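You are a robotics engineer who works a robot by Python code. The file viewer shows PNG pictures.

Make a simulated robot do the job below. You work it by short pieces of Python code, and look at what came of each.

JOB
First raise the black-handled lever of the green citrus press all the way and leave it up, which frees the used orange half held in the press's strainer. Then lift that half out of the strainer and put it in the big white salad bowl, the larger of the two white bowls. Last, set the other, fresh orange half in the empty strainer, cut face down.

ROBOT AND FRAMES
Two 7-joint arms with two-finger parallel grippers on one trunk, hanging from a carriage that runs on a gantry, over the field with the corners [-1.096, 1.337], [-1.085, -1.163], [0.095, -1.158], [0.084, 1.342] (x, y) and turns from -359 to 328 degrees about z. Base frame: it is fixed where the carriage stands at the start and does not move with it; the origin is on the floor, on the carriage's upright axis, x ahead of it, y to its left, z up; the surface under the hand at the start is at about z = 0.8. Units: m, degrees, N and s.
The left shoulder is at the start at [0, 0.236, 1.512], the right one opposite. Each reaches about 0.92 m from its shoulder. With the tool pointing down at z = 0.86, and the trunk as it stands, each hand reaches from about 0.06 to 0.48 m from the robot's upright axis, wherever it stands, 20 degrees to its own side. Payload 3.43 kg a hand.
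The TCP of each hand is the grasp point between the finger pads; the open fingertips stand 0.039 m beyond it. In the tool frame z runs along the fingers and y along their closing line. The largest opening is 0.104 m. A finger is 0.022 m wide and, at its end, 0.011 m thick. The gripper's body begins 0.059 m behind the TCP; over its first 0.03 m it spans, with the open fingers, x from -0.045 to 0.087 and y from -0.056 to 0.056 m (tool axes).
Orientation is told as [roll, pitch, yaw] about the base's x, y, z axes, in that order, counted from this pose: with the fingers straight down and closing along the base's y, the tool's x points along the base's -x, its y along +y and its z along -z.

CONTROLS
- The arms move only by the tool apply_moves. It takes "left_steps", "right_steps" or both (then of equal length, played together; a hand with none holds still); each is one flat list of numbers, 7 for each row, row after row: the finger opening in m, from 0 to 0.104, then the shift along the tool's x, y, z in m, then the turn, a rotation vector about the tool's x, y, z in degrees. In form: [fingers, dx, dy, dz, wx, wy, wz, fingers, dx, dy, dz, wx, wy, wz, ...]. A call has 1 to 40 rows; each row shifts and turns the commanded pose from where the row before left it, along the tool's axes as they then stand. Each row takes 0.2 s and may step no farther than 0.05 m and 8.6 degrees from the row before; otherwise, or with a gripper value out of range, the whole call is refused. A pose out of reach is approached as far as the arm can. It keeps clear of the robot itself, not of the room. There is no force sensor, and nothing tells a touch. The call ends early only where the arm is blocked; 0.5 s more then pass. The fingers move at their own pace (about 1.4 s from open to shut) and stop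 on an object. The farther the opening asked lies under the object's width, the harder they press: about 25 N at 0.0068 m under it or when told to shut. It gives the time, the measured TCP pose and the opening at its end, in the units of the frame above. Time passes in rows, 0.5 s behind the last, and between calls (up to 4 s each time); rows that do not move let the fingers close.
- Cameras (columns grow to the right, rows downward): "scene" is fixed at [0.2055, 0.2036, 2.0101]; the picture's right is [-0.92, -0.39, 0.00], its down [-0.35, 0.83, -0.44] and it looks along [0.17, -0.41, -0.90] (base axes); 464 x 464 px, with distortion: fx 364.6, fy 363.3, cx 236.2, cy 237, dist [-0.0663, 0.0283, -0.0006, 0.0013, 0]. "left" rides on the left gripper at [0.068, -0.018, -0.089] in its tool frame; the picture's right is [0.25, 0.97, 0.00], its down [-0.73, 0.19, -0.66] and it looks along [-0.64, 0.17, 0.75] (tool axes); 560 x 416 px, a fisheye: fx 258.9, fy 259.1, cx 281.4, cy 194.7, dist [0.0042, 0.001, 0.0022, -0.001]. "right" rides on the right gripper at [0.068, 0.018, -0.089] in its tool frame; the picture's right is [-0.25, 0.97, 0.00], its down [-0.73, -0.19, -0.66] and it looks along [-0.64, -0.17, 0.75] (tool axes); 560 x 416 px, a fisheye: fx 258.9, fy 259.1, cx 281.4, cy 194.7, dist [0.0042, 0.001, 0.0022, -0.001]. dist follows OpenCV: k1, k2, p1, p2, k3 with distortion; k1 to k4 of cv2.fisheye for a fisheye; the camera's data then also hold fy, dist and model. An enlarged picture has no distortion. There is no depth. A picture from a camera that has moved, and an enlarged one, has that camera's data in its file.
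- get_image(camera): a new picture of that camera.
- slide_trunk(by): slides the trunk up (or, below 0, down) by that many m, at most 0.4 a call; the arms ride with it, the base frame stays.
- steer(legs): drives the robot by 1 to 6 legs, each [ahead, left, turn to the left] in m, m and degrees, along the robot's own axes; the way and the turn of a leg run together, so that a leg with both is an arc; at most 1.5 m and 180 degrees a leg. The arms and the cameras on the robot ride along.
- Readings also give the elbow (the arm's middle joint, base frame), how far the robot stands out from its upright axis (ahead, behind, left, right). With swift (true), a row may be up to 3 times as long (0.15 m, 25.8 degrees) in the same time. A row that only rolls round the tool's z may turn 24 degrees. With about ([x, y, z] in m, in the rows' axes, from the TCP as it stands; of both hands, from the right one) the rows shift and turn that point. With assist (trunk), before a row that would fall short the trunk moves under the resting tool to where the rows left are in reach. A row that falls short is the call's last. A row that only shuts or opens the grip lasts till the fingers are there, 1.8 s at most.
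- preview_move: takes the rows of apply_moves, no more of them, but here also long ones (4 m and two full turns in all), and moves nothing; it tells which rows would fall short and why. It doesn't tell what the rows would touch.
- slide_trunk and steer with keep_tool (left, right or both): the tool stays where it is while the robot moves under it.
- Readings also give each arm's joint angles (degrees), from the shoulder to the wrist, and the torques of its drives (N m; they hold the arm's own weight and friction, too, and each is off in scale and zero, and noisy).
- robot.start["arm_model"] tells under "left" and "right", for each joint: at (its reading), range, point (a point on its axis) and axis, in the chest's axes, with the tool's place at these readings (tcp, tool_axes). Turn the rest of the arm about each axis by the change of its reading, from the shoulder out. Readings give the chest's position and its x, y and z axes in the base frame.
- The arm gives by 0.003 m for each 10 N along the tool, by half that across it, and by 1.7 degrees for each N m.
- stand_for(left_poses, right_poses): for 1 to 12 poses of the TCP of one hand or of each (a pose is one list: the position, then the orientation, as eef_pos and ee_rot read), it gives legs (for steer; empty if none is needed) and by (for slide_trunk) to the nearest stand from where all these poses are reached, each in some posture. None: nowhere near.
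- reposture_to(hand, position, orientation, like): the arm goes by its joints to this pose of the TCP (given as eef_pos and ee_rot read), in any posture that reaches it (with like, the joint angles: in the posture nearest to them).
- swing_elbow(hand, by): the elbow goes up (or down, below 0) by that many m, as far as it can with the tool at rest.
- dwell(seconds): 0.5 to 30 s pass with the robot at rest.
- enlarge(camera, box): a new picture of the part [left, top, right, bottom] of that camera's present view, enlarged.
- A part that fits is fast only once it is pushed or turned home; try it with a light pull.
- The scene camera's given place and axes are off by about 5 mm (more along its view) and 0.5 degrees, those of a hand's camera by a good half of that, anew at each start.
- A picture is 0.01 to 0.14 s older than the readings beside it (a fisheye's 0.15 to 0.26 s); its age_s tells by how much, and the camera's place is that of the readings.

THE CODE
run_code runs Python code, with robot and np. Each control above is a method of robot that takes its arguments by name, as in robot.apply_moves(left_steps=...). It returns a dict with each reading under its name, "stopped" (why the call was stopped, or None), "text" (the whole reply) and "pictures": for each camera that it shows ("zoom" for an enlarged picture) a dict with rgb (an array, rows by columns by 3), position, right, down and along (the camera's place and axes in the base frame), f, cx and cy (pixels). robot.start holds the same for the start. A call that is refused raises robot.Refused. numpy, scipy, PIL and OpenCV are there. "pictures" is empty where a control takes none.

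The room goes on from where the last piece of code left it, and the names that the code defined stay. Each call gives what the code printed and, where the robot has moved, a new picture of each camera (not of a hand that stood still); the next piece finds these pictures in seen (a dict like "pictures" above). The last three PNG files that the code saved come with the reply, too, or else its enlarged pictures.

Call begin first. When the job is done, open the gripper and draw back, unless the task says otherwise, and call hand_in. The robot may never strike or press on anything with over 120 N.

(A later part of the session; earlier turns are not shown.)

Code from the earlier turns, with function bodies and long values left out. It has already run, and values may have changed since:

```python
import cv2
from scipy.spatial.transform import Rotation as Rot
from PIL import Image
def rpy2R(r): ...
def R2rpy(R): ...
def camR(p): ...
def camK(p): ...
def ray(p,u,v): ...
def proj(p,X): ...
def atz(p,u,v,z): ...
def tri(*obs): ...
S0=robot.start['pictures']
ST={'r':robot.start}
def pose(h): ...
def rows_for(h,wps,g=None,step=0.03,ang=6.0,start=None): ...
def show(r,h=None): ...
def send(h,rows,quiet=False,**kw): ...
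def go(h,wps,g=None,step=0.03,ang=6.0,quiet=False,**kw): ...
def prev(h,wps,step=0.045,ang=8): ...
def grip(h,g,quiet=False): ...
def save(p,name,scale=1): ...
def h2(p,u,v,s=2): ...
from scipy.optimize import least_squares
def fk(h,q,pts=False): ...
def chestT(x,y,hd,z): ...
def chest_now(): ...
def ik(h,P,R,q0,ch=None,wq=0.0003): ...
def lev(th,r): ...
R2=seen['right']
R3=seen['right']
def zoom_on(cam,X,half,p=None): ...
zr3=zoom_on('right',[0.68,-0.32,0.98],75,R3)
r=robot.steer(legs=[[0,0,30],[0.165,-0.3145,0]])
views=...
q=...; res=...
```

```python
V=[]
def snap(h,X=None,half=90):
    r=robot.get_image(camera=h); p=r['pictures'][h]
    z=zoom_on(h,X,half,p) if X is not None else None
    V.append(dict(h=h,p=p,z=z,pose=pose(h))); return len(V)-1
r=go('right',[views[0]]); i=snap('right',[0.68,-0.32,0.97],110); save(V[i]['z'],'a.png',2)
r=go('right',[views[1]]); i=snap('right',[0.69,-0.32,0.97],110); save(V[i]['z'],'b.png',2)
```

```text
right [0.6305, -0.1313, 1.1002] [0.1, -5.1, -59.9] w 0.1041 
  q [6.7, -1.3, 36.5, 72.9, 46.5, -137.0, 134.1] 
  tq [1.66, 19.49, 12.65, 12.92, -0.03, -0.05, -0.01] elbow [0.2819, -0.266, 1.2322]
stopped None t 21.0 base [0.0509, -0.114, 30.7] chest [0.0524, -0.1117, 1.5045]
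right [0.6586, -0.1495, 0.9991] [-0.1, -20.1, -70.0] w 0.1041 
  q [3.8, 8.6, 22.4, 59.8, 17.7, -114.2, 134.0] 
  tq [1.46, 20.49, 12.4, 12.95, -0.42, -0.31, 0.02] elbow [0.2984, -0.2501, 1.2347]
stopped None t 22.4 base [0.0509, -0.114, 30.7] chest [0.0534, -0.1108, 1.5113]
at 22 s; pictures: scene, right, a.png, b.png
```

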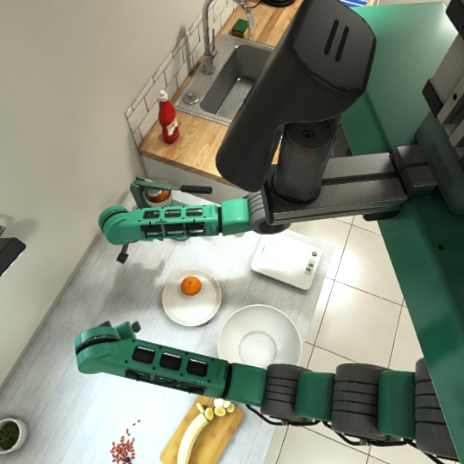

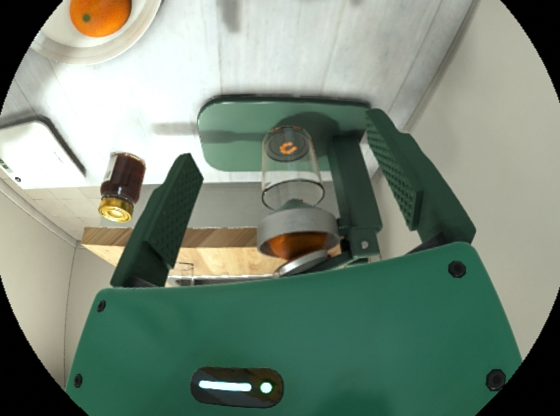

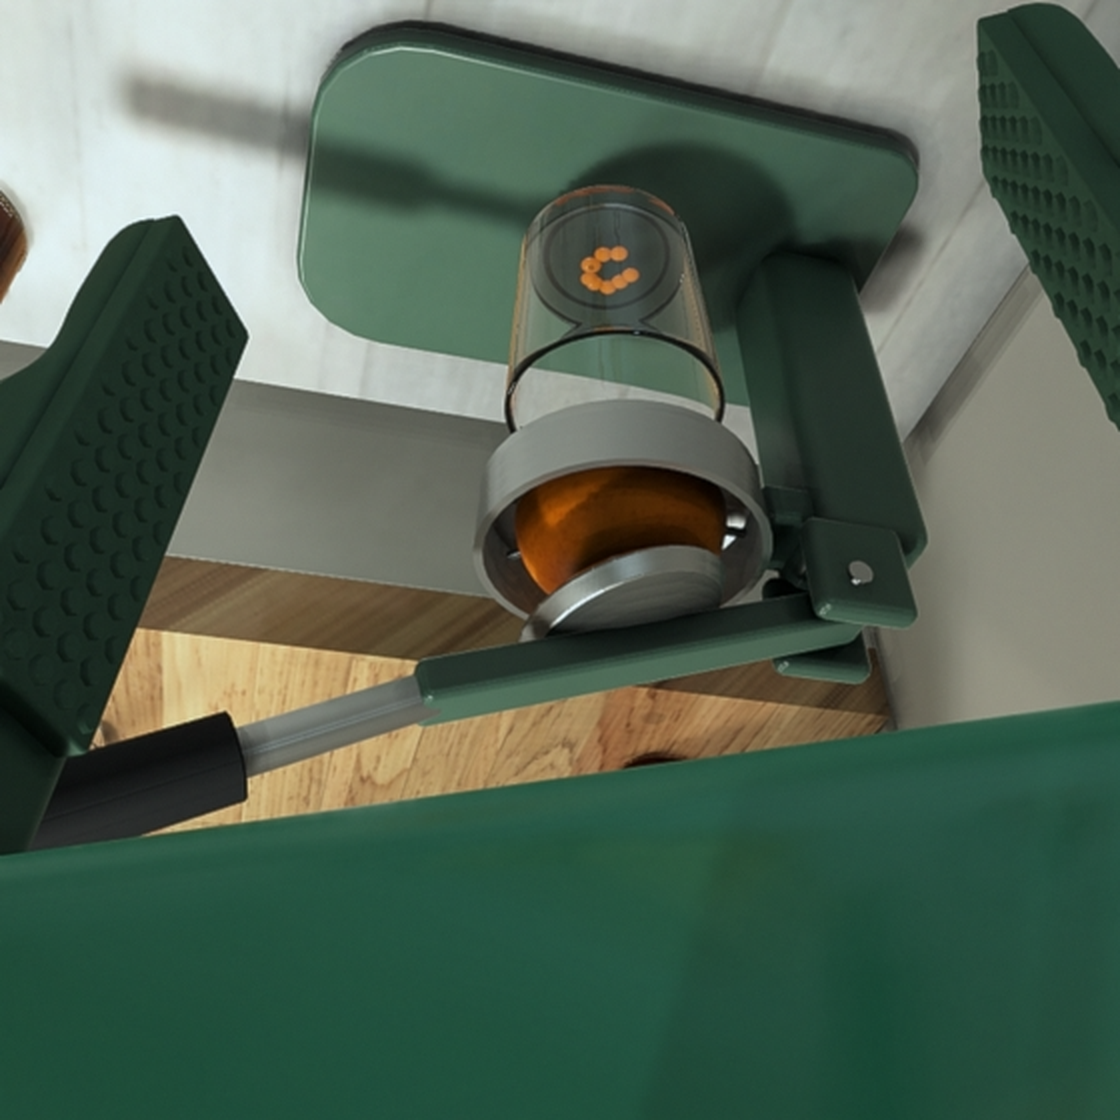

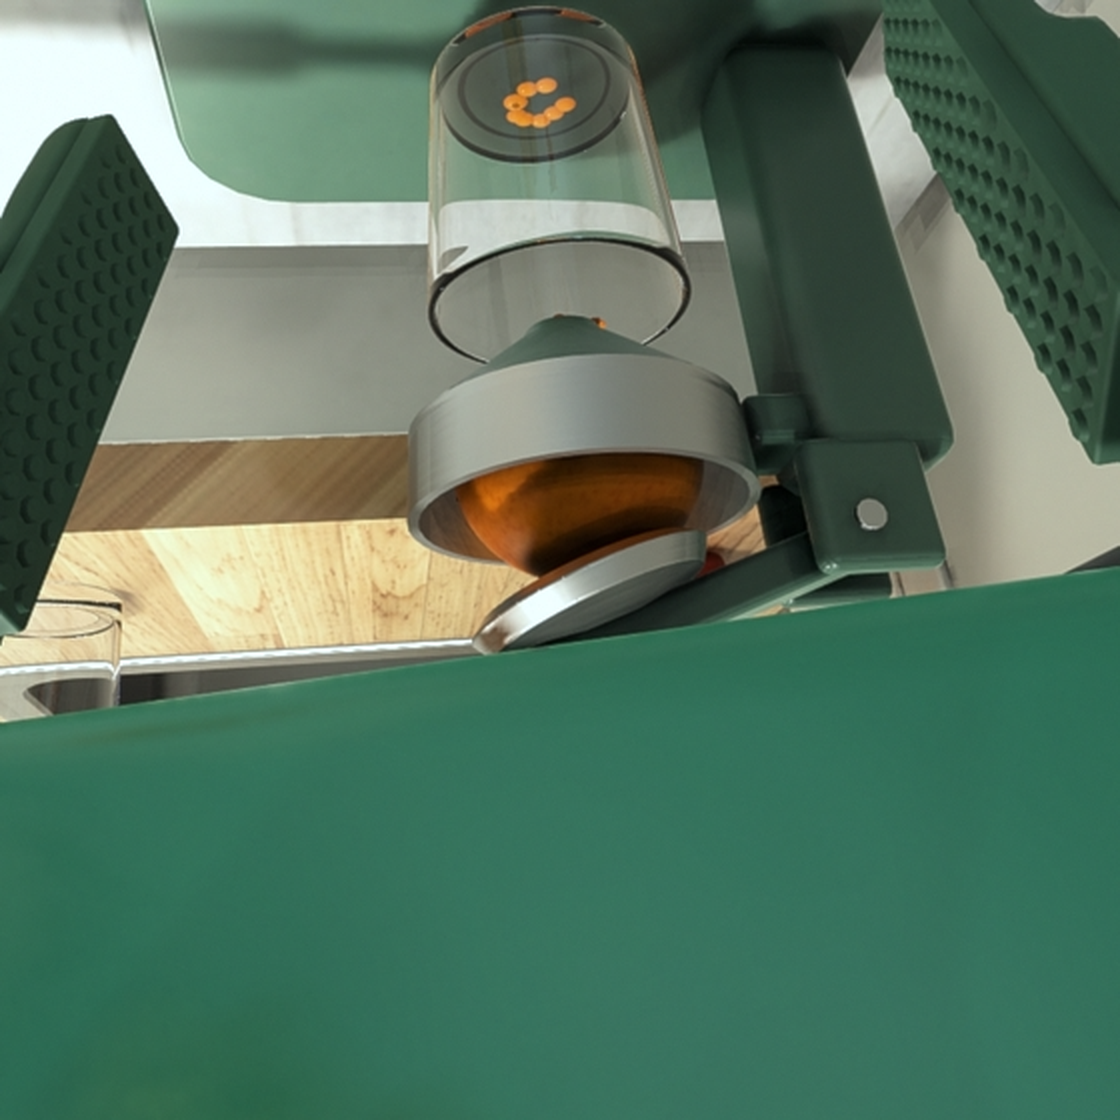

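```python
r=go('right',[([0.50,-0.15,1.08],[0,-25,-35])]); i=snap('right',[0.64,-0.32,0.98],120); save(V[i]['z'],'a.png',2)
V[i]['z2']=zoom_on('right',[0.495,-0.11,0.84],40,V[i]['p'])
r=go('right',[([0.50,-0.16,1.21],[0,-25,-15]),([0.55,-0.44,1.21],[0,-10,35])]); i=snap('right',[0.64,-0.32,0.98],120); save(V[i]['z'],'b.png',2)
```

```text
right [0.4993, -0.1523, 1.083] [-0.1, -25.1, -34.9] w 0.1041 
  q [-9.8, -32.1, 34.2, 103.1, 16.9, -120.9, 112.0] 
  tq [1.79, 8.25, 9.97, 12.76, -0.33, -0.41, 0.08] elbow [0.1425, -0.3421, 1.2129]
stopped None t 24.0 base [0.0509, -0.114, 30.7] chest [0.0536, -0.1107, 1.5113]
right [0.5512, -0.4368, 1.2071] [0.2, -10.1, 34.7] w 0.1041 
  q [53.2, -28.9, 60.1, 90.7, 77.4, -157.0, 15.2] 
  tq [0.66, 12.13, 11.53, 11.98, 0.06, 0.3, -0.01] elbow [0.2072, -0.3264, 1.2519]
stopped None t 27.8 base [0.0509, -0.114, 30.7] chest [0.0534, -0.1108, 1.5114]
at 28 s; pictures: scene, right, a.png, b.png
```

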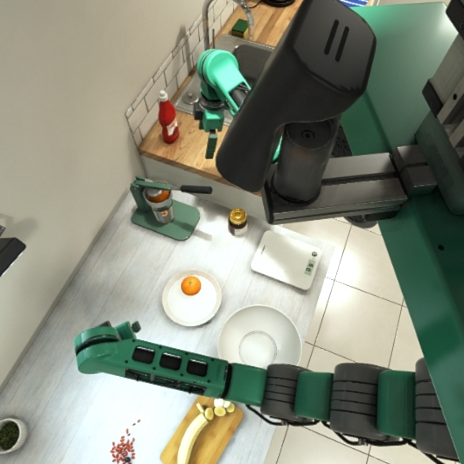

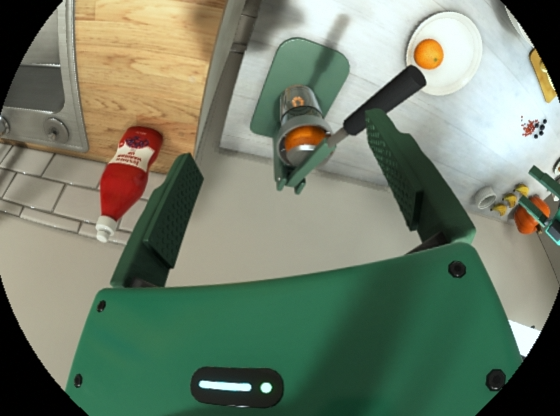

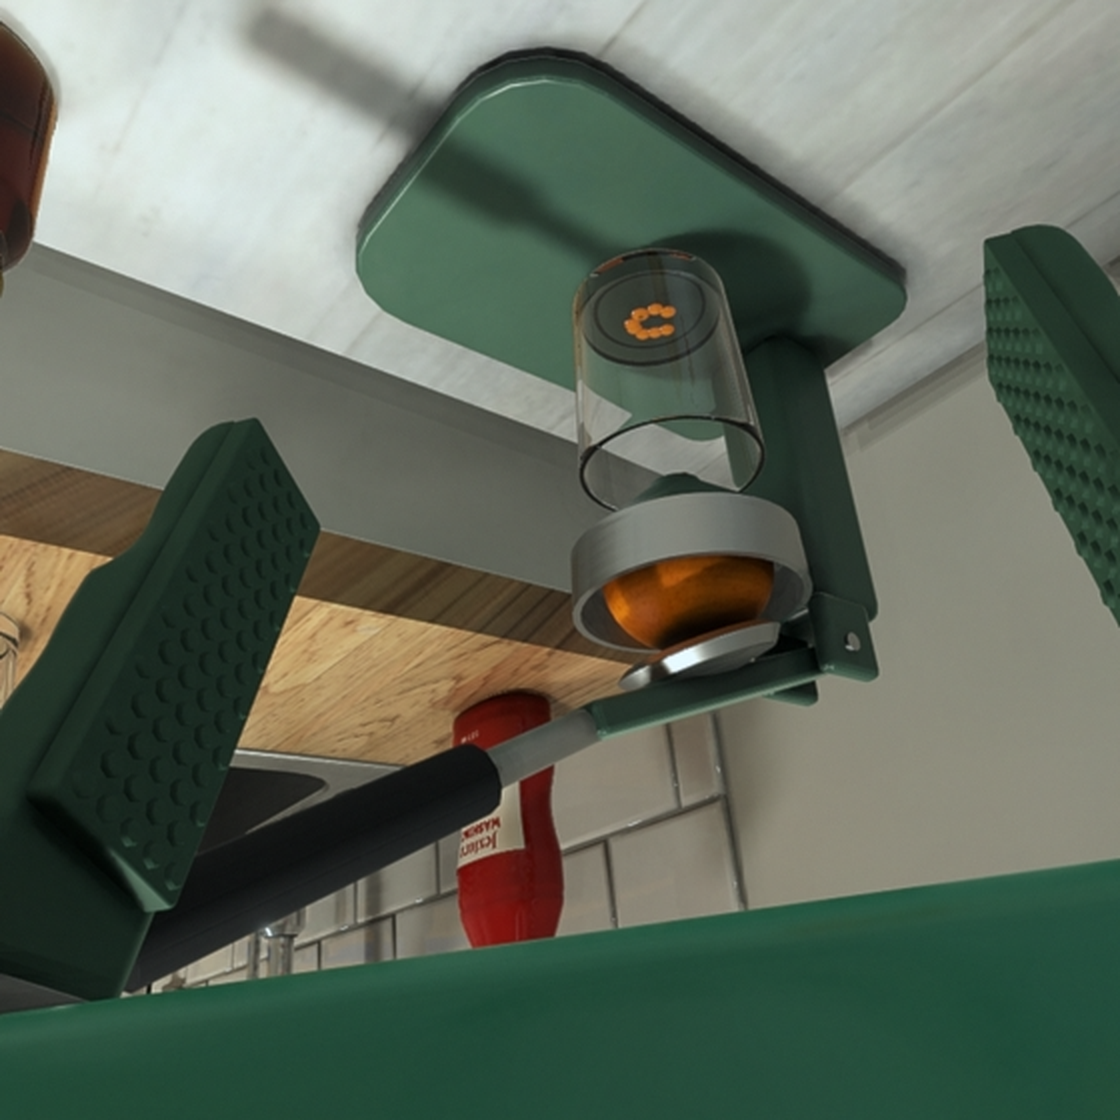

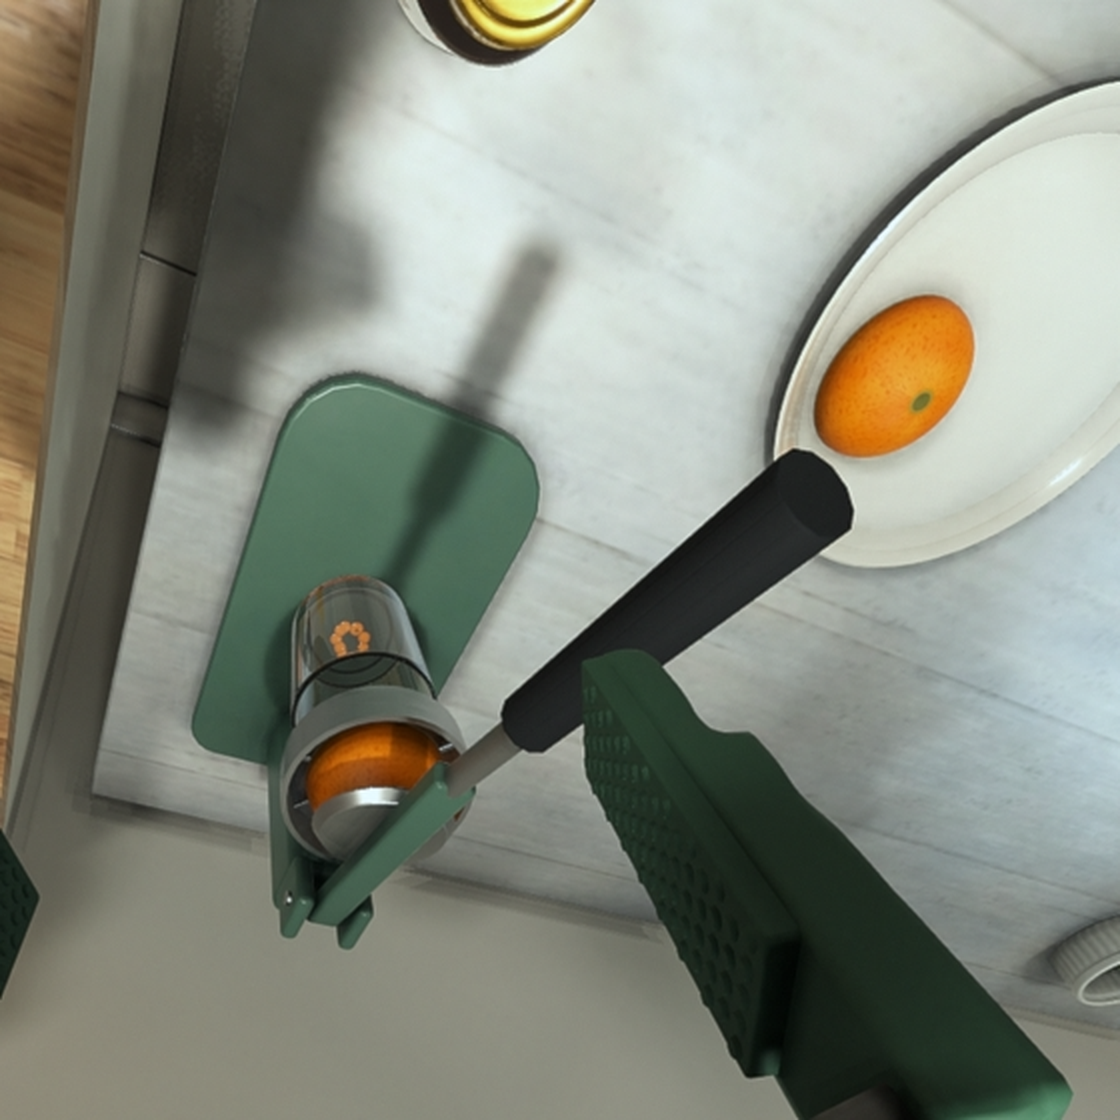

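```python
from PIL import ImageDraw
def crops(items,name,half=20,sc=8,cols=4):
    n=len(items); S=2*half*sc; out=Image.new('RGB',(cols*S,((n+cols-1)//cols)*S))
    for k,(p,u,v) in enumerate(items):
        u0,v0=int(round(u))-half,int(round(v))-half
        im=Image.fromarray(p['rgb'].astype(np.uint8)).crop((u0,v0,u0+2*half,v0+2*half)).resize((S,S),Image.BICUBIC)
        d=ImageDraw.Draw(im); x,y=(u-u0+.5)*sc,(v-v0+.5)*sc
        d.line([x-5,y,x+5,y],fill=(0,255,255)); d.line([x,y-5,x,y+5],fill=(0,255,255)); d.text((3,3),f'{k}: {u:.1f},{v:.1f}',fill=(255,255,0))
        out.paste(im,((k%cols)*S,(k//cols)*S))
    out.save(name)
Z=[v['z'] for v in V]
crops([h2(Z[0],619,254),h2(Z[1],546,86),h2(Z[2],667,311),h2(Z[3],361,649),h2(zr3,526,251),h2(Z[0],861,573),h2(Z[1],871,514),h2(Z[2],853,641),h2(zr3,673,716),h2(Z[3],289,898),h2(Z[3],921,401),h2(Z[3],815,497)],'a.png')
save(V[2]['z2'],'b.png'); save(V[2]['p'],'c.png',2)
print(tri(h2(Z[0],861,573),h2(Z[1],871,514),h2(Z[2],853,641),h2(zr3,673,716)))
print(tri(h2(Z[0],619,254),h2(Z[1],546,86),h2(Z[2],667,311),h2(Z[3],361,649),h2(zr3,526,251)))
print(tri(h2(zr3,461,921),h2(Z[3],815,497)))
```

```text
(array([ 0.768 , -0.3024,  0.9881]), [0.0026, 0.0042, 0.0019, 0.0051])
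(array([ 0.7043, -0.319 ,  0.8338]), [0.0038, 0.0015, 0.001, 0.0032, 0.0016])
(array([ 0.5045, -0.3305,  1.1   ]), [0.0, 0.0])
at 28 s; pictures: a.png, b.png, c.png
```

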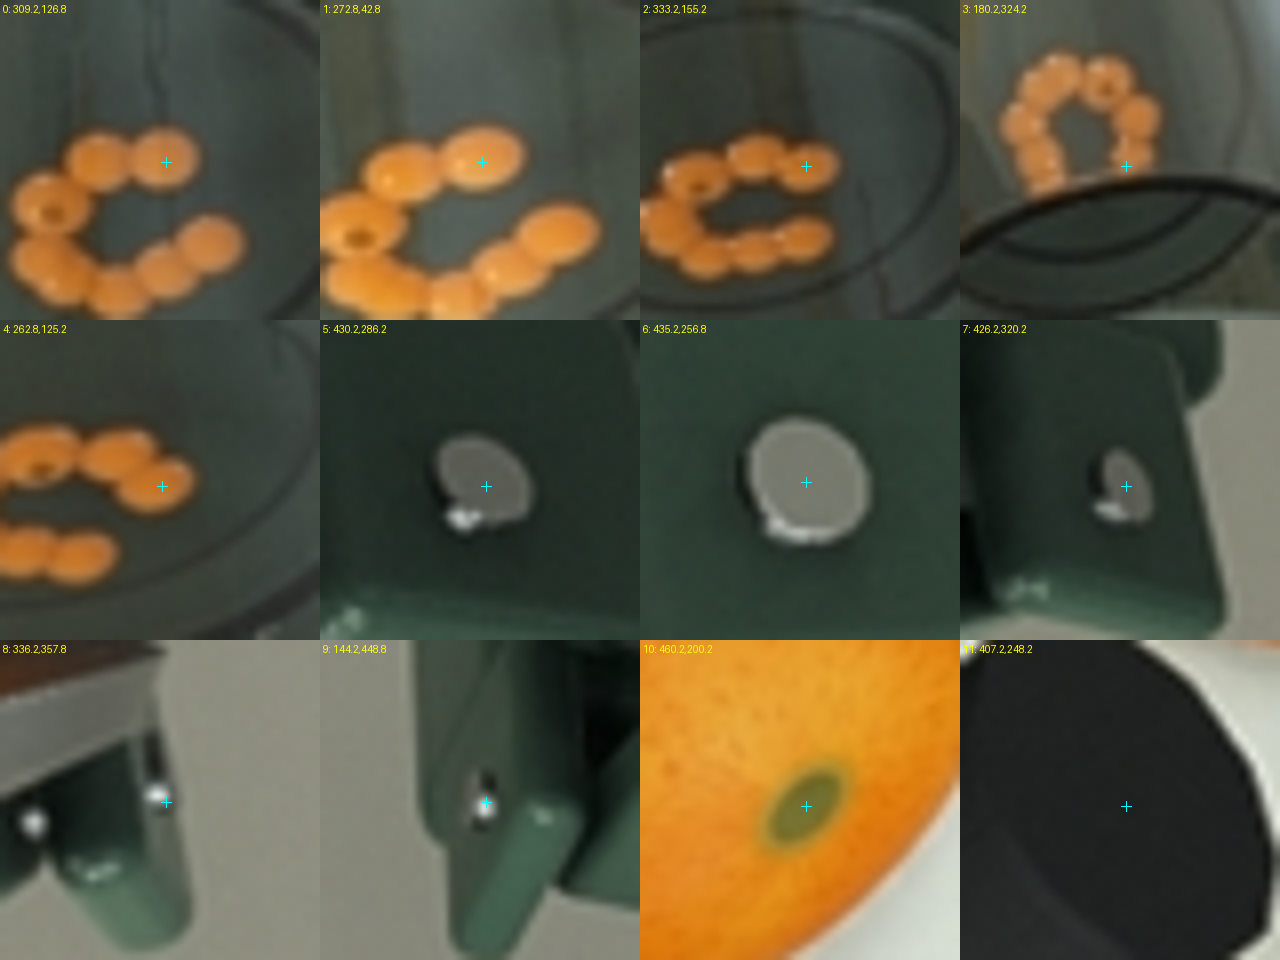

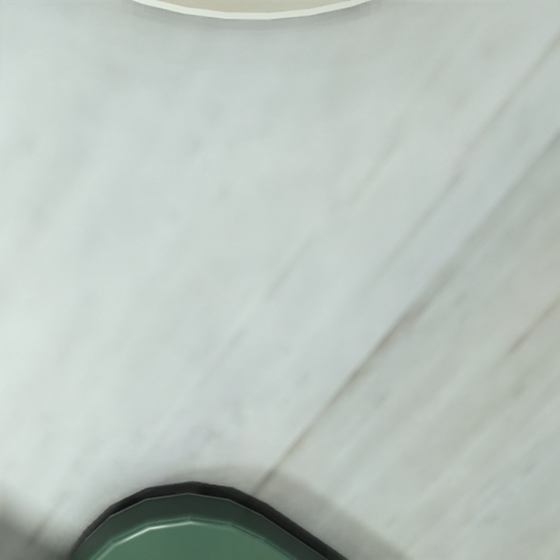

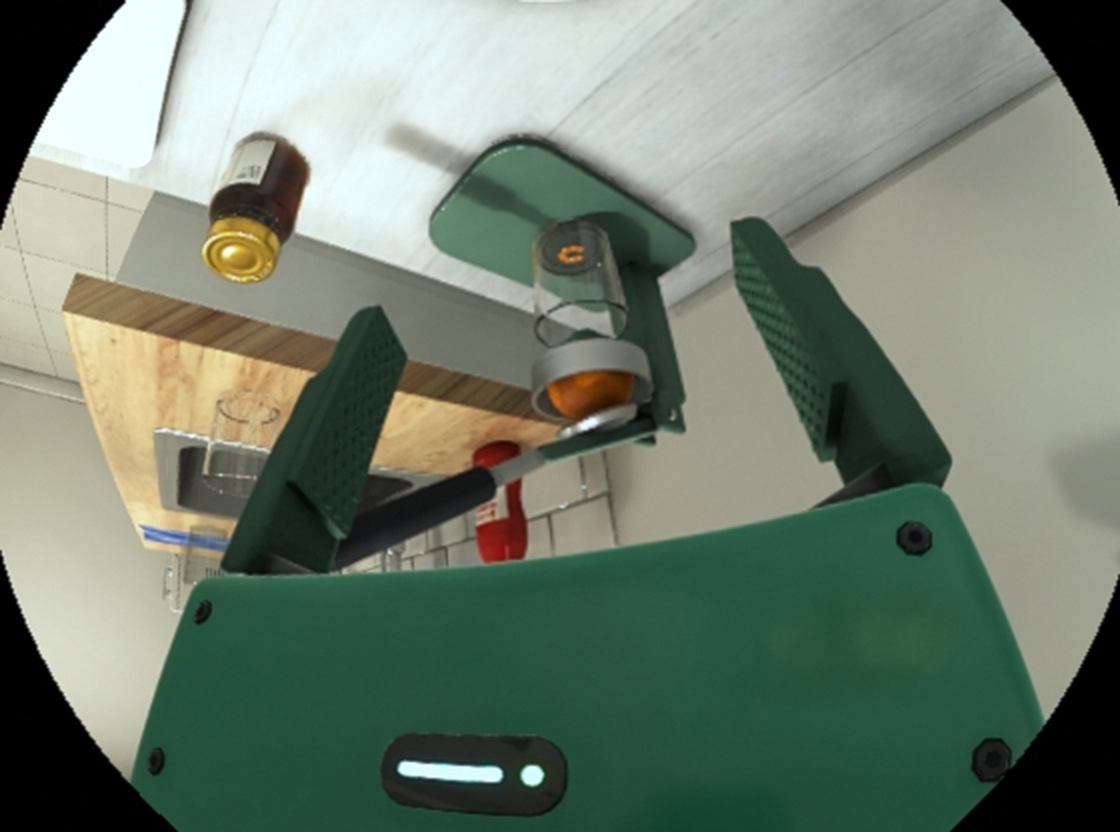

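```python
zf1=robot.enlarge(camera='right',box=[140,140,250,280])['pictures']['zoom']
zf2=robot.enlarge(camera='right',box=[335,95,455,245])['pictures']['zoom']
save(zf1,'a.png',2); save(zf2,'b.png',2)
allp=[S0['right'],R2,R3,V[0]['p'],V[1]['p'],V[2]['p'],V[3]['p']]
it=[]
for X in ([0.447,-0.395,0.89],[0.495,-0.113,0.845]):
    for p in allp:
        u,v=proj(p,X)[0]; it.append((p,u,v))
crops(it,'c.png',half=25,sc=4,cols=7)
```

```text
at 28 s; pictures: a.png, b.png, c.png
```

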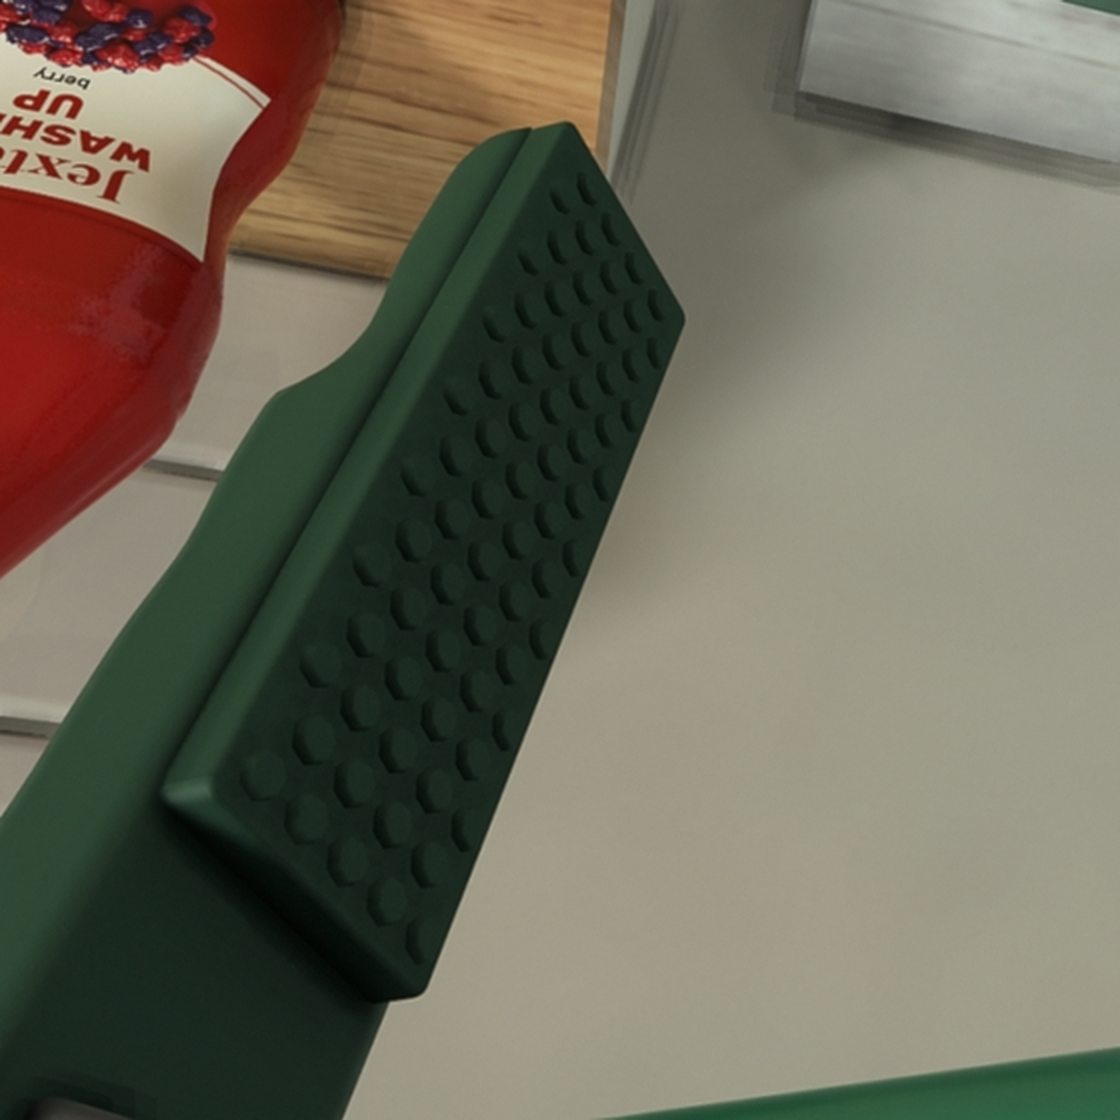

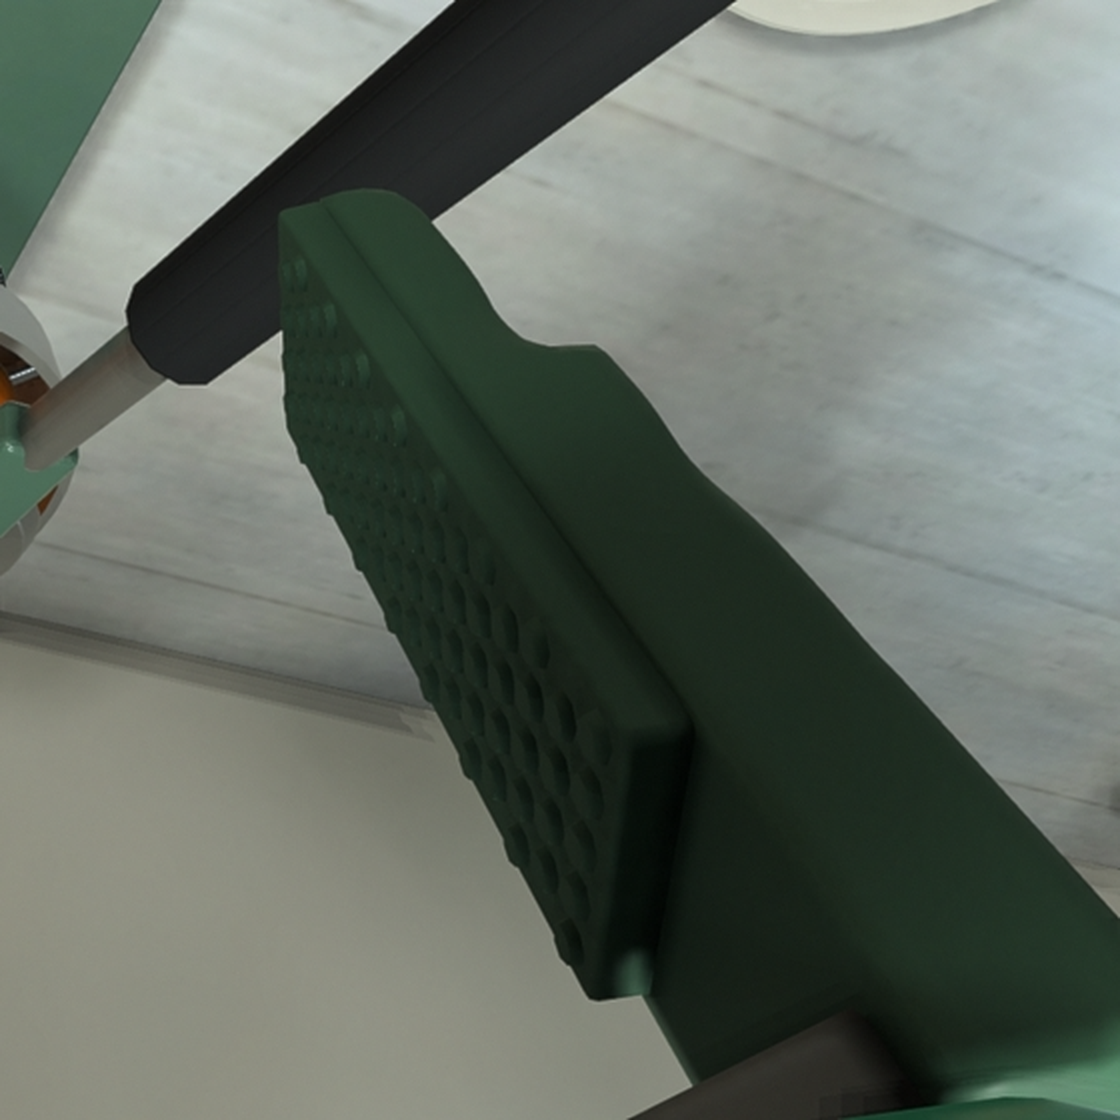

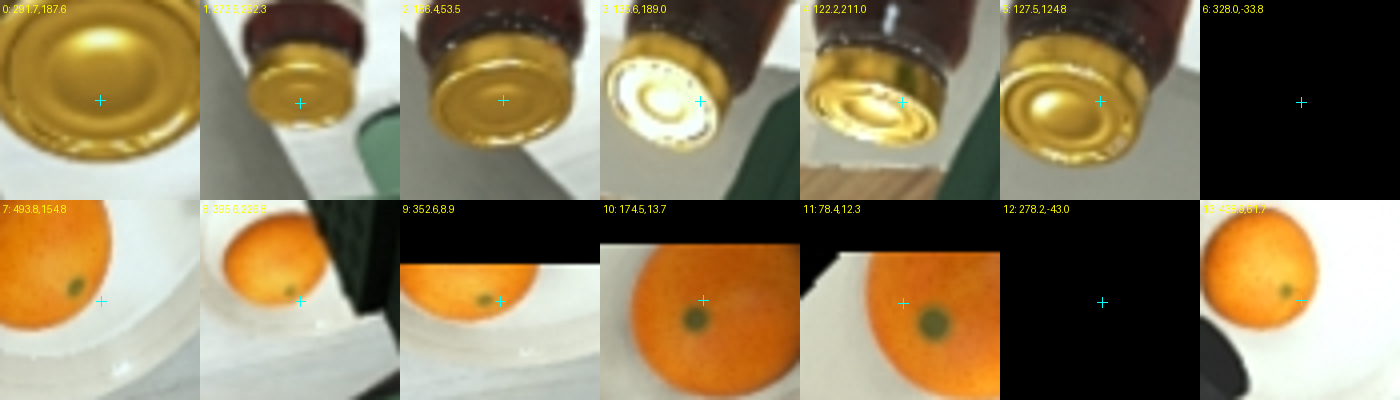

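```python
def off(k,dx,dy): p,u,v=it[k]; return (p,u+dx/4,v+dy/4)
OBS={'jar':[off(0,2,-32),off(1,1,-5),off(2,-1,2),off(3,-38,1),off(4,-28,11),off(5,-32,13)],
'stem':[off(7,-25,-14),off(8,-10,-9),off(9,-15,-1),off(10,-8,19),off(11,31,21),off(13,-15,-9),h2(Z[3],921,401)],
'dropA':[(Z[0],308.9,126.3),(Z[1],272.7,42.3),(Z[2],333.3,155.3),(Z[3],181.0,322.8),(zr3,262.0,125.0)],
'dropB':[(Z[0],314.8,137.0),(Z[1],282.1,51.6),(Z[2],332.9,164.3),(zr3,252.2,134.1)],
'dropC':[(Z[0],295.0,132.1),(Z[1],257.2,50.6),(Z[2],319.6,156.6),(Z[3],177.7,313.7),(zr3,247.2,121.3)],
'pin':[(Z[0],430.1,285.4),(Z[1],435.7,256.4),(Z[2],426.4,320.1),(zr3,336.0,355.2)],
'hend':[h2(zr3,461,921),h2(Z[3],815,497)]}
def corr(p,m):
    q=dict(p); C=camR(p); Cn=C@Rot.from_rotvec(np.radians(m[:3])).as_matrix()
    q['position']=np.array(p['position'])+C@(np.array(m[3:6])/1000); q['right'],q['down'],q['along']=Cn.T; return q
Pf,Rf=V[3]['pose']
FO=[(h2(zf1,570,122),(1,-1,0)),(h2(zf1,686,320),(-1,-1,0)),(h2(zf1,212,785),(1,-1,1)),(h2(zf1,424,996),(-1,-1,1)),
    (h2(zf2,280,213),(1,1,0)),(h2(zf2,288,425),(-1,1,0)),(h2(zf2,628,738),(1,1,1)),(h2(zf2,592,998),(-1,1,1))]
def ba(OBS,useF=True,verbose=True):
    names=list(OBS); X0=np.concatenate([tri(*OBS[n])[0] for n in names])
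    def f(x,det=False):
        m=x[:6]; fg=x[6:11]; res=[m[:3]/0.4,m[3:]/3,(fg-[11,39,11,-20,52.3])/[3,1,4,20,0.7]]; D={}
        for k,n in enumerate(names):
            X=x[11+3*k:14+3*k]; D[n]=[]
            for p,u,v in OBS[n]:
                o,d=ray(corr(p,m),u,v); L=np.linalg.norm(X-o); e=np.cross(d,X-o)
                s=np.hypot(0.0003,L*np.hypot(0.6/p['f'],0.0012)); res.append(e/s); D[n].append(round(np.linalg.norm(e)*1000,1))
        if useF:
            D['F']=[]
            for (p,u,v),(sx,sy,b) in FO:
                X=Pf+Rf@(np.array([sx*fg[2*b],sy*fg[4],fg[2*b+1]])/1000)
                o,d=ray(corr(p,m),u,v); e=np.cross(d,X-o); res.append(e/0.0004); D['F'].append(round(np.linalg.norm(e)*1000,1))
        return D if det else np.concatenate(res)
    s=least_squares(f,np.r_[np.zeros(6),11,39,11,-20,52.3,X0],x_scale=np.r_[np.ones(11),np.ones(len(X0))*1e-3])
    cov=np.linalg.inv(s.jac.T@s.jac); sd=np.sqrt(np.diag(cov))
    D=f(s.x,True); print('mount',s.x[:6],'sd',sd[:6],'finger',s.x[6:11],'cost',s.cost,D.get('F'))
    out={}
    for k,n in enumerate(names): out[n]=s.x[11+3*k:14+3*k]; print(n,out[n],sd[11+3*k:14+3*k]*1000,[float(a) for a in D[n]])
    return s.x[:6],out
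ba(OBS,False); MR,PT=ba(OBS,True)
```

```text
mount [ 0.2182  0.2369 -0.0752 -1.0738  4.5861 -8.2545] sd [0.1094 0.1282 0.1046 1.1765 1.0399 1.0446] finger [ 11.   39.   11.  -20.   52.3] cost 59.891917477146066 None
jar [ 0.4321 -0.3912  0.9027] [0.8435 0.7402 1.4185] [0.4, 2.3, 1.4, 2.0, 2.5, 3.0]
stem [ 0.4908 -0.1175  0.8435] [1.0143 0.8556 1.4159] [1.1, 3.4, 1.3, 2.5, 2.3, 0.8, 0.6]
dropA [ 0.7037 -0.3184  0.8342] [0.6222 0.7274 1.5857] [2.0, 0.6, 1.9, 1.0, 0.6]
dropB [ 0.7111 -0.327   0.835 ] [0.778  0.9514 1.5887] [1.8, 0.8, 2.0, 0.9]
dropC [ 0.6944 -0.327   0.8341] [0.6107 0.7321 1.574 ] [2.0, 0.6, 1.9, 1.0, 0.6]
pin [ 0.7695 -0.3017  0.9906] [1.0266 0.9012 1.2672] [1.4, 1.3, 3.1, 1.5]
hend [ 0.5009 -0.3298  1.1036] [0.9376 0.722  1.2266] [0.8, 0.6]
mount [-0.0054 -0.3352  0.1336  4.1873 -1.3192 -8.4099] sd [0.0964 0.0653 0.0836 0.2557 0.5235 0.9061] finger [ 10.5869  35.6969  10.6928 -33.5145  52.8997] cost 95.46917977260861 [np.float64(0.4), np.float64(0.6), np.float64(0.1), np.float64(0.3), np.float64(0.3), np.float64(0.3), np.float64(0.1), np.float64(0.3)]
jar [ 0.4311 -0.3883  0.8979] [0.7265 0.5806 1.0702] [1.0, 1.9, 1.4, 2.8, 2.9, 2.6]
stem [ 0.4924 -0.1138  0.8373] [0.7893 0.6662 1.0607] [1.5, 2.0, 1.5, 2.8, 3.3, 2.2, 2.0]
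dropA [ 0.7051 -0.3174  0.8292] [0.5307 0.7027 1.2294] [2.6, 1.6, 2.0, 2.3, 0.3]
dropB [ 0.7129 -0.3262  0.83  ] [0.6516 0.9086 1.3045] [2.8, 1.3, 1.8, 0.7]
dropC [ 0.6956 -0.3259  0.8291] [0.524  0.7061 1.2168] [2.5, 1.6, 2.0, 2.5, 0.3]
pin [ 0.7726 -0.3017  0.9857] [0.7684 0.8928 0.9852] [1.9, 1.2, 3.0, 2.3]
hend [ 0.4977 -0.3268  1.0997] [0.734  0.5442 0.8667] [0.5, 0.4]
at 28 s; pictures: none, as the robot has not moved
```

```python
for v in V:
    P,R=v['pose']
    print(R.T@(v['p']['position']-P), R.T@(v['z']['position']-P), Rot.from_matrix(camR(v['p']).T@camR(v['z'])).as_rotvec()*57.3, (R.T@camR(v['p']))[:,2])
r=robot.dwell(seconds=2); ST['r']=r; show(r)
p=robot.get_image(camera='right'); print(p['text']); p=p['pictures']['right']; print(p['position'],V[3]['p']['position'],V[3]['z']['position'],zf1['position'])
z=zoom_on('right',[0.64,-0.32,0.98],120,V[3]['p'])
a=cv2.cvtColor(z['rgb'],cv2.COLOR_RGB2GRAY).astype(np.float32); b=cv2.cvtColor(Z[3]['rgb'],cv2.COLOR_RGB2GRAY).astype(np.float32)
print(cv2.phaseCorrelate(a[150:480,80:280],b[150:480,80:280]), z['f'])
for k in ('left','right'):
    p_,R_=fk(k,r[k+'_joint angles']); c,C=chest_now(); print(c+C@p_-r[k+'_eef_pos'], Rot.from_matrix(C@R_@rpy2R(r[k+'_ee_rot']).T).as_rotvec()*57.3)
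```

```text
[ 0.0673  0.0186 -0.0881] [ 0.0673  0.0186 -0.0881] [0. 0. 0.] [-0.6359 -0.1665  0.7536]
[ 0.0665  0.0185 -0.0887] [ 0.0665  0.0185 -0.0887] [ 0. -0.  0.] [-0.6359 -0.1671  0.7535]
[ 0.0675  0.0185 -0.0889] [ 0.0675  0.0185 -0.0889] [-0.  0. -0.] [-0.6354 -0.1682  0.7536]
[ 0.0677  0.0167 -0.0895] [ 0.0677  0.0167 -0.0895] [0. 0. 0.] [-0.6357 -0.1681  0.7534]
left [0.5439, 0.1574, 1.0784] [0.2, -20.2, -39.3] w 0.1043 
  q [-19.3, 30.4, -3.9, 74.6, 161.5, 106.4, 96.8] 
  tq [-0.25, 19.44, 16.02, 10.22, 0.33, -0.16, 0.1] elbow [0.116, 0.1311, 1.2471]
right [0.5513, -0.4366, 1.207] [0.1, -10.1, 34.7] w 0.1041 
  q [53.1, -28.9, 60.0, 90.8, 77.3, -156.9, 15.2] 
  tq [1.36, 11.96, 11.58, 11.86, 0.15, 0.21, 0.08] elbow [0.2081, -0.3279, 1.2527]
stopped None t 29.8 base [0.0509, -0.114, 30.7] chest [0.0534, -0.1108, 1.5115]
taken
[ 0.4743 -0.4698  1.2833] [ 0.4742 -0.4702  1.2834] [ 0.4742 -0.4702  1.2834] [ 0.4742 -0.4702  1.2834]
((-0.3027890558559392, -0.7488080877967036), 0.9828683121999104) 413.8
[0.0006 0.     0.0001] [ 0.1202 -0.0836  0.0194]
[ 0.0019  0.0008 -0.    ] [-0.0081 -0.0786  0.0572]
at 30 s; pictures: scene, 045_zoom.png
```

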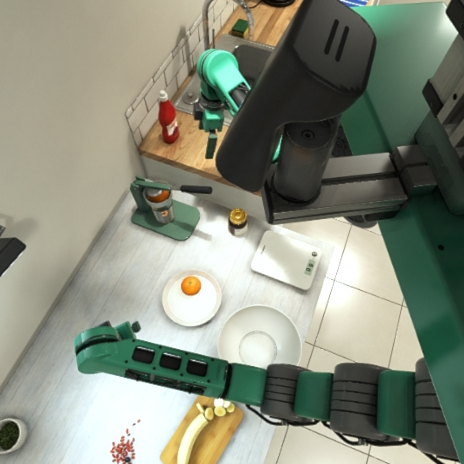

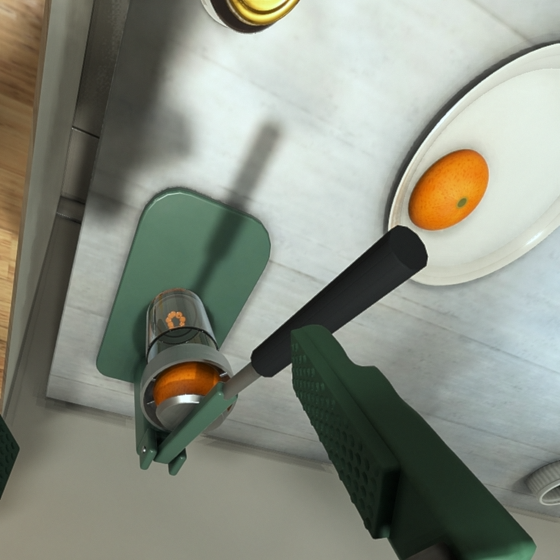

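```python
H=np.array([0.771,-0.323,0.988]); HY=-0.005/0.272
def lev(th,r):
    t=np.radians(th); return H+r*np.array([-np.cos(t),HY*np.cos(t),np.sin(t)])
q=ST['r']['right_joint angles']
for th,e in [(22.7,58),(40,58),(60,60),(80,63),(100,66),(115,68)]:
    res=ik('right',lev(th,0.27),[0,e-90,1],q); q=res[0]; print(th,lev(th,.27),*res)
print(ik('left',[0.62,0.02,1.08],[0,-25,-72],ST['r']['left_joint angles']))
prev('left',[([0.62,0.03,1.10],[0,-25,-72])])
Rg=rpy2R([0,-32,1]); Pg=lev(22.7,0.27); Ppre=Pg-0.075*Rg[:,2]; print(Pg,Ppre)
prev('right',[([0.49,-0.40,1.22],[0,-25,15]),(Ppre+[0,0,0.02],Rg),(Ppre,Rg)])
```

```text
22.7 [ 0.5219 -0.3276  1.0922] [ 34.6 -37.5  10.  131.   27.4 -85.   19.6] 0.0 0.0 [ 0.034 -0.304  1.222]
40 [ 0.5642 -0.3268  1.1616] [  33.8  -24.7   10.   132.9   34.9 -104.2   29.1] 0.0 0.0 [ 0.101 -0.31   1.199]
60 [ 0.636  -0.3255  1.2218] [  32.9   -3.9   10.   124.1   45.3 -124.7   41.2] 0.0 0.0 [ 0.217 -0.315  1.193]
80 [ 0.7241 -0.3239  1.2539] [  32.2   15.2   10.   106.    49.1 -131.4   46. ] 0.0 0.0 [ 0.319 -0.318  1.225]
100 [ 0.8179 -0.3221  1.2539] [  31.7   31.6   10.    81.2   43.2 -122.5   40.6] 0.0 0.0 [ 0.394 -0.318  1.278]
115 [ 0.8851 -0.3209  1.2327] [  31.5   44.3   10.    56.7   35.2 -108.1   32.9] 0.0 0.0 [ 0.44  -0.317  1.332]
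(array([-32. ,  55.2, -13. ,  49. , 164. , 100.9,  77.9]), 0.0172, 8.5, array([0.202, 0.086, 1.324]))
5 left hand would fall short: row 2, 3, 4, 5 (row 2: joint 3, 5 at its end (1 is at the shoulder); short by 0.01 m and 3.0 degrees; another posture of the arm reaches the last pose; with assist the robot looks for a place from which the rows are in reach)
[ 0.5219 -0.3276  1.0922] [ 0.4822 -0.3283  1.1558]
7 every row is in reach
at 30 s; pictures: scene
```

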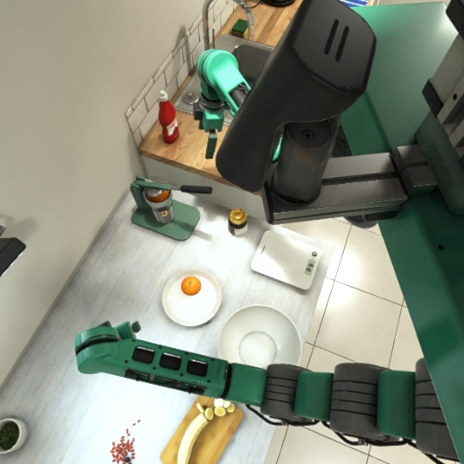

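```python
for P,o in [([0.36,0.18,1.15],[0,-25,-40]),([0.58,0.03,1.08],[0,-45,-70]),([0.62,-0.08,1.0],[0,-35,-72]),([0.55,0.08,1.08],[0,-55,-62])]:
    for q0 in ([-19,30,0,74,20,-106,0],[-19,30,0,74,161,106,90]):
        print(P,o,*ik('left',P,o,q0))
```

```text
[0.36, 0.18, 1.15] [0, -25, -40] [  -8.4   -4.6   10.   113.9   72.6 -134.1   -3.6] 0.0 0.0 [-0.03   0.107  1.193]
[0.36, 0.18, 1.15] [0, -25, -40] [ -8.4  -4.6  10.  113.9 153.1 134.1  76.9] 0.0 0.0 [-0.03   0.107  1.193]
[0.58, 0.03, 1.08] [0, -45, -70] [-23.   32.9  10.   45.   73.5 -95.7 -53.8] 0.0 0.0 [0.156 0.122 1.283]
[0.58, 0.03, 1.08] [0, -45, -70] [-28.8  43.2 -13.   69.8 164.  114.4  72.4] 0.0312 22.4 [0.157 0.099 1.273]
[0.62, -0.08, 1.0] [0, -35, -72] [-36.   62.2 -13.   18.7  55.2 -64.6 -66.6] 0.0155 3.7 [0.222 0.065 1.359]
[0.62, -0.08, 1.0] [0, -35, -72] [-43.   49.9 -13.   47.9 164.   82.2  98. ] 0.0373 22.9 [0.178 0.039 1.3  ]
[0.55, 0.08, 1.08] [0, -55, -62] [-15.7  21.7  10.   57.8  82.9 -94.7 -54.3] 0.0 0.0 [0.104 0.138 1.244]
[0.55, 0.08, 1.08] [0, -55, -62] [-22.7  36.3 -13.   80.7 164.  120.6  71.9] 0.0365 29.8 [0.125 0.119 1.248]
at 30 s; pictures: none, as the robot has not moved
```

```python
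r=go('left',[([0.38,0.18,1.15],[0,-20,-40])])
r=robot.reposture_to(hand='left',position=[0.38,0.18,1.15],orientation=[0,-35,-40],like=[-8.4,-4.6,10,113.9,72.6,-124.1,-3.6]); ST['r']=r; show(r,'left')
prev('left',[([0.55,0.08,1.08],[0,-55,-62])])
```

```text
left [0.3793, 0.1787, 1.1486] [0.1, -20.1, -39.5] w 0.1043 
  q [-11.8, 1.4, 7.6, 110.5, 145.6, 137.7, 76.6] 
  tq [-0.07, 11.97, 13.37, 9.36, 0.25, 0.06, 0.05] elbow [-0.0062, 0.1133, 1.1973]
stopped None t 31.8 base [0.0509, -0.114, 30.7] chest [0.0533, -0.1108, 1.5116]
left [0.3794, 0.1803, 1.1506] [0.0, -34.9, -39.8] w 0.1043 
  q [-5.4, -2.9, 5.4, 114.0, 74.0, -122.4, -12.8] 
  tq [-0.3, 10.3, 12.73, 9.93, 0.65, 0.53, 0.11] elbow [-0.0326, 0.1077, 1.1916]
stopped None t 38.0 base [0.0509, -0.114, 30.7] chest [0.0533, -0.1108, 1.5115]
5 every row is in reach
at 38 s; pictures: scene, left
```

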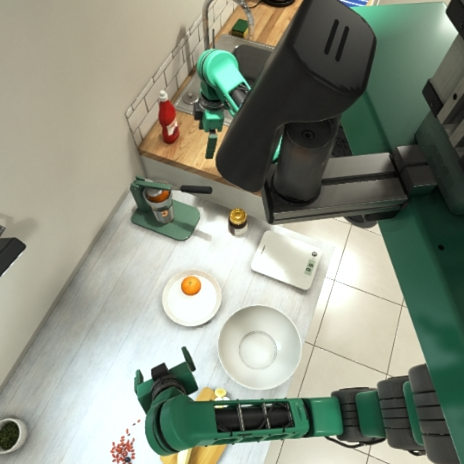

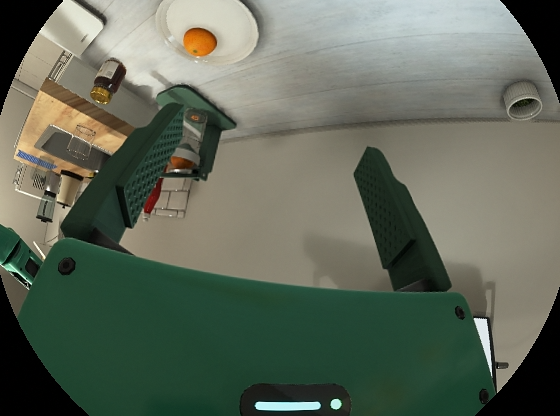

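```python
r=go('left',[([0.57,0.06,1.08],[0,-55,-68])])
r=go('right',[([0.49,-0.40,1.22],[0,-25,15]),(Ppre+[0,0,0.02],Rg),(Ppre,Rg)],g=0.07)
r=robot.dwell(seconds=1); ST['r']=r; show(r,'right')
i=snap('right',[0.60,-0.325,1.04],120); 
def mark(p,Xs,name,sc=2,col=(0,255,255),lines=()):
    im=Image.fromarray(p['rgb'].astype(np.uint8)); im=im.resize((im.width*sc,im.height*sc),Image.LANCZOS); d=ImageDraw.Draw(im)
    if len(Xs):
        for u,v in (proj(p,Xs)+.5)*sc-.5: d.ellipse([u-2,v-2,u+2,v+2],fill=col)
    for L in lines:
        d.line([tuple(a) for a in (proj(p,L)+.5)*sc-.5],fill=(255,0,255))
    im.save(name)
mark(corr(V[i]['z'],MR),[lev(22.7,r_) for r_ in np.linspace(0,.295,8)],'a.png')
```

```text
left [0.5707, 0.0585, 1.0805] [-0.3, -55.2, -67.9] w 0.1043 
  q [-17.9, 38.2, -7.4, 55.4, 84.6, -96.5, -58.6] 
  tq [-0.04, 20.93, 16.88, 10.28, 0.98, 0.51, 0.12] elbow [0.1385, 0.1416, 1.2661]
stopped None t 40.1 base [0.0509, -0.114, 30.7] chest [0.0533, -0.1108, 1.5115]
right [0.4823, -0.3302, 1.1546] [0.3, -31.9, 0.9] w 0.07 
  q [36.4, -57.2, 30.9, 133.9, 30.7, -90.6, 20.3] 
  tq [1.83, -0.63, 7.36, 13.88, 0.12, 0.68, -0.01] elbow [-0.0016, -0.2961, 1.2599]
stopped None t 42.6 base [0.0509, -0.114, 30.7] chest [0.0524, -0.1108, 1.509]
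right [0.4822, -0.3301, 1.1547] [0.3, -31.9, 0.9] w 0.07 
  q [36.4, -57.2, 30.9, 133.9, 30.7, -90.7, 20.2] 
  tq [1.28, -0.29, 7.43, 13.46, 0.08, 0.67, 0.04] elbow [-0.0016, -0.2961, 1.2599]
stopped None t 43.6 base [0.0509, -0.114, 30.7] chest [0.0524, -0.1108, 1.509]
at 44 s; pictures: scene, right, left, a.png
```

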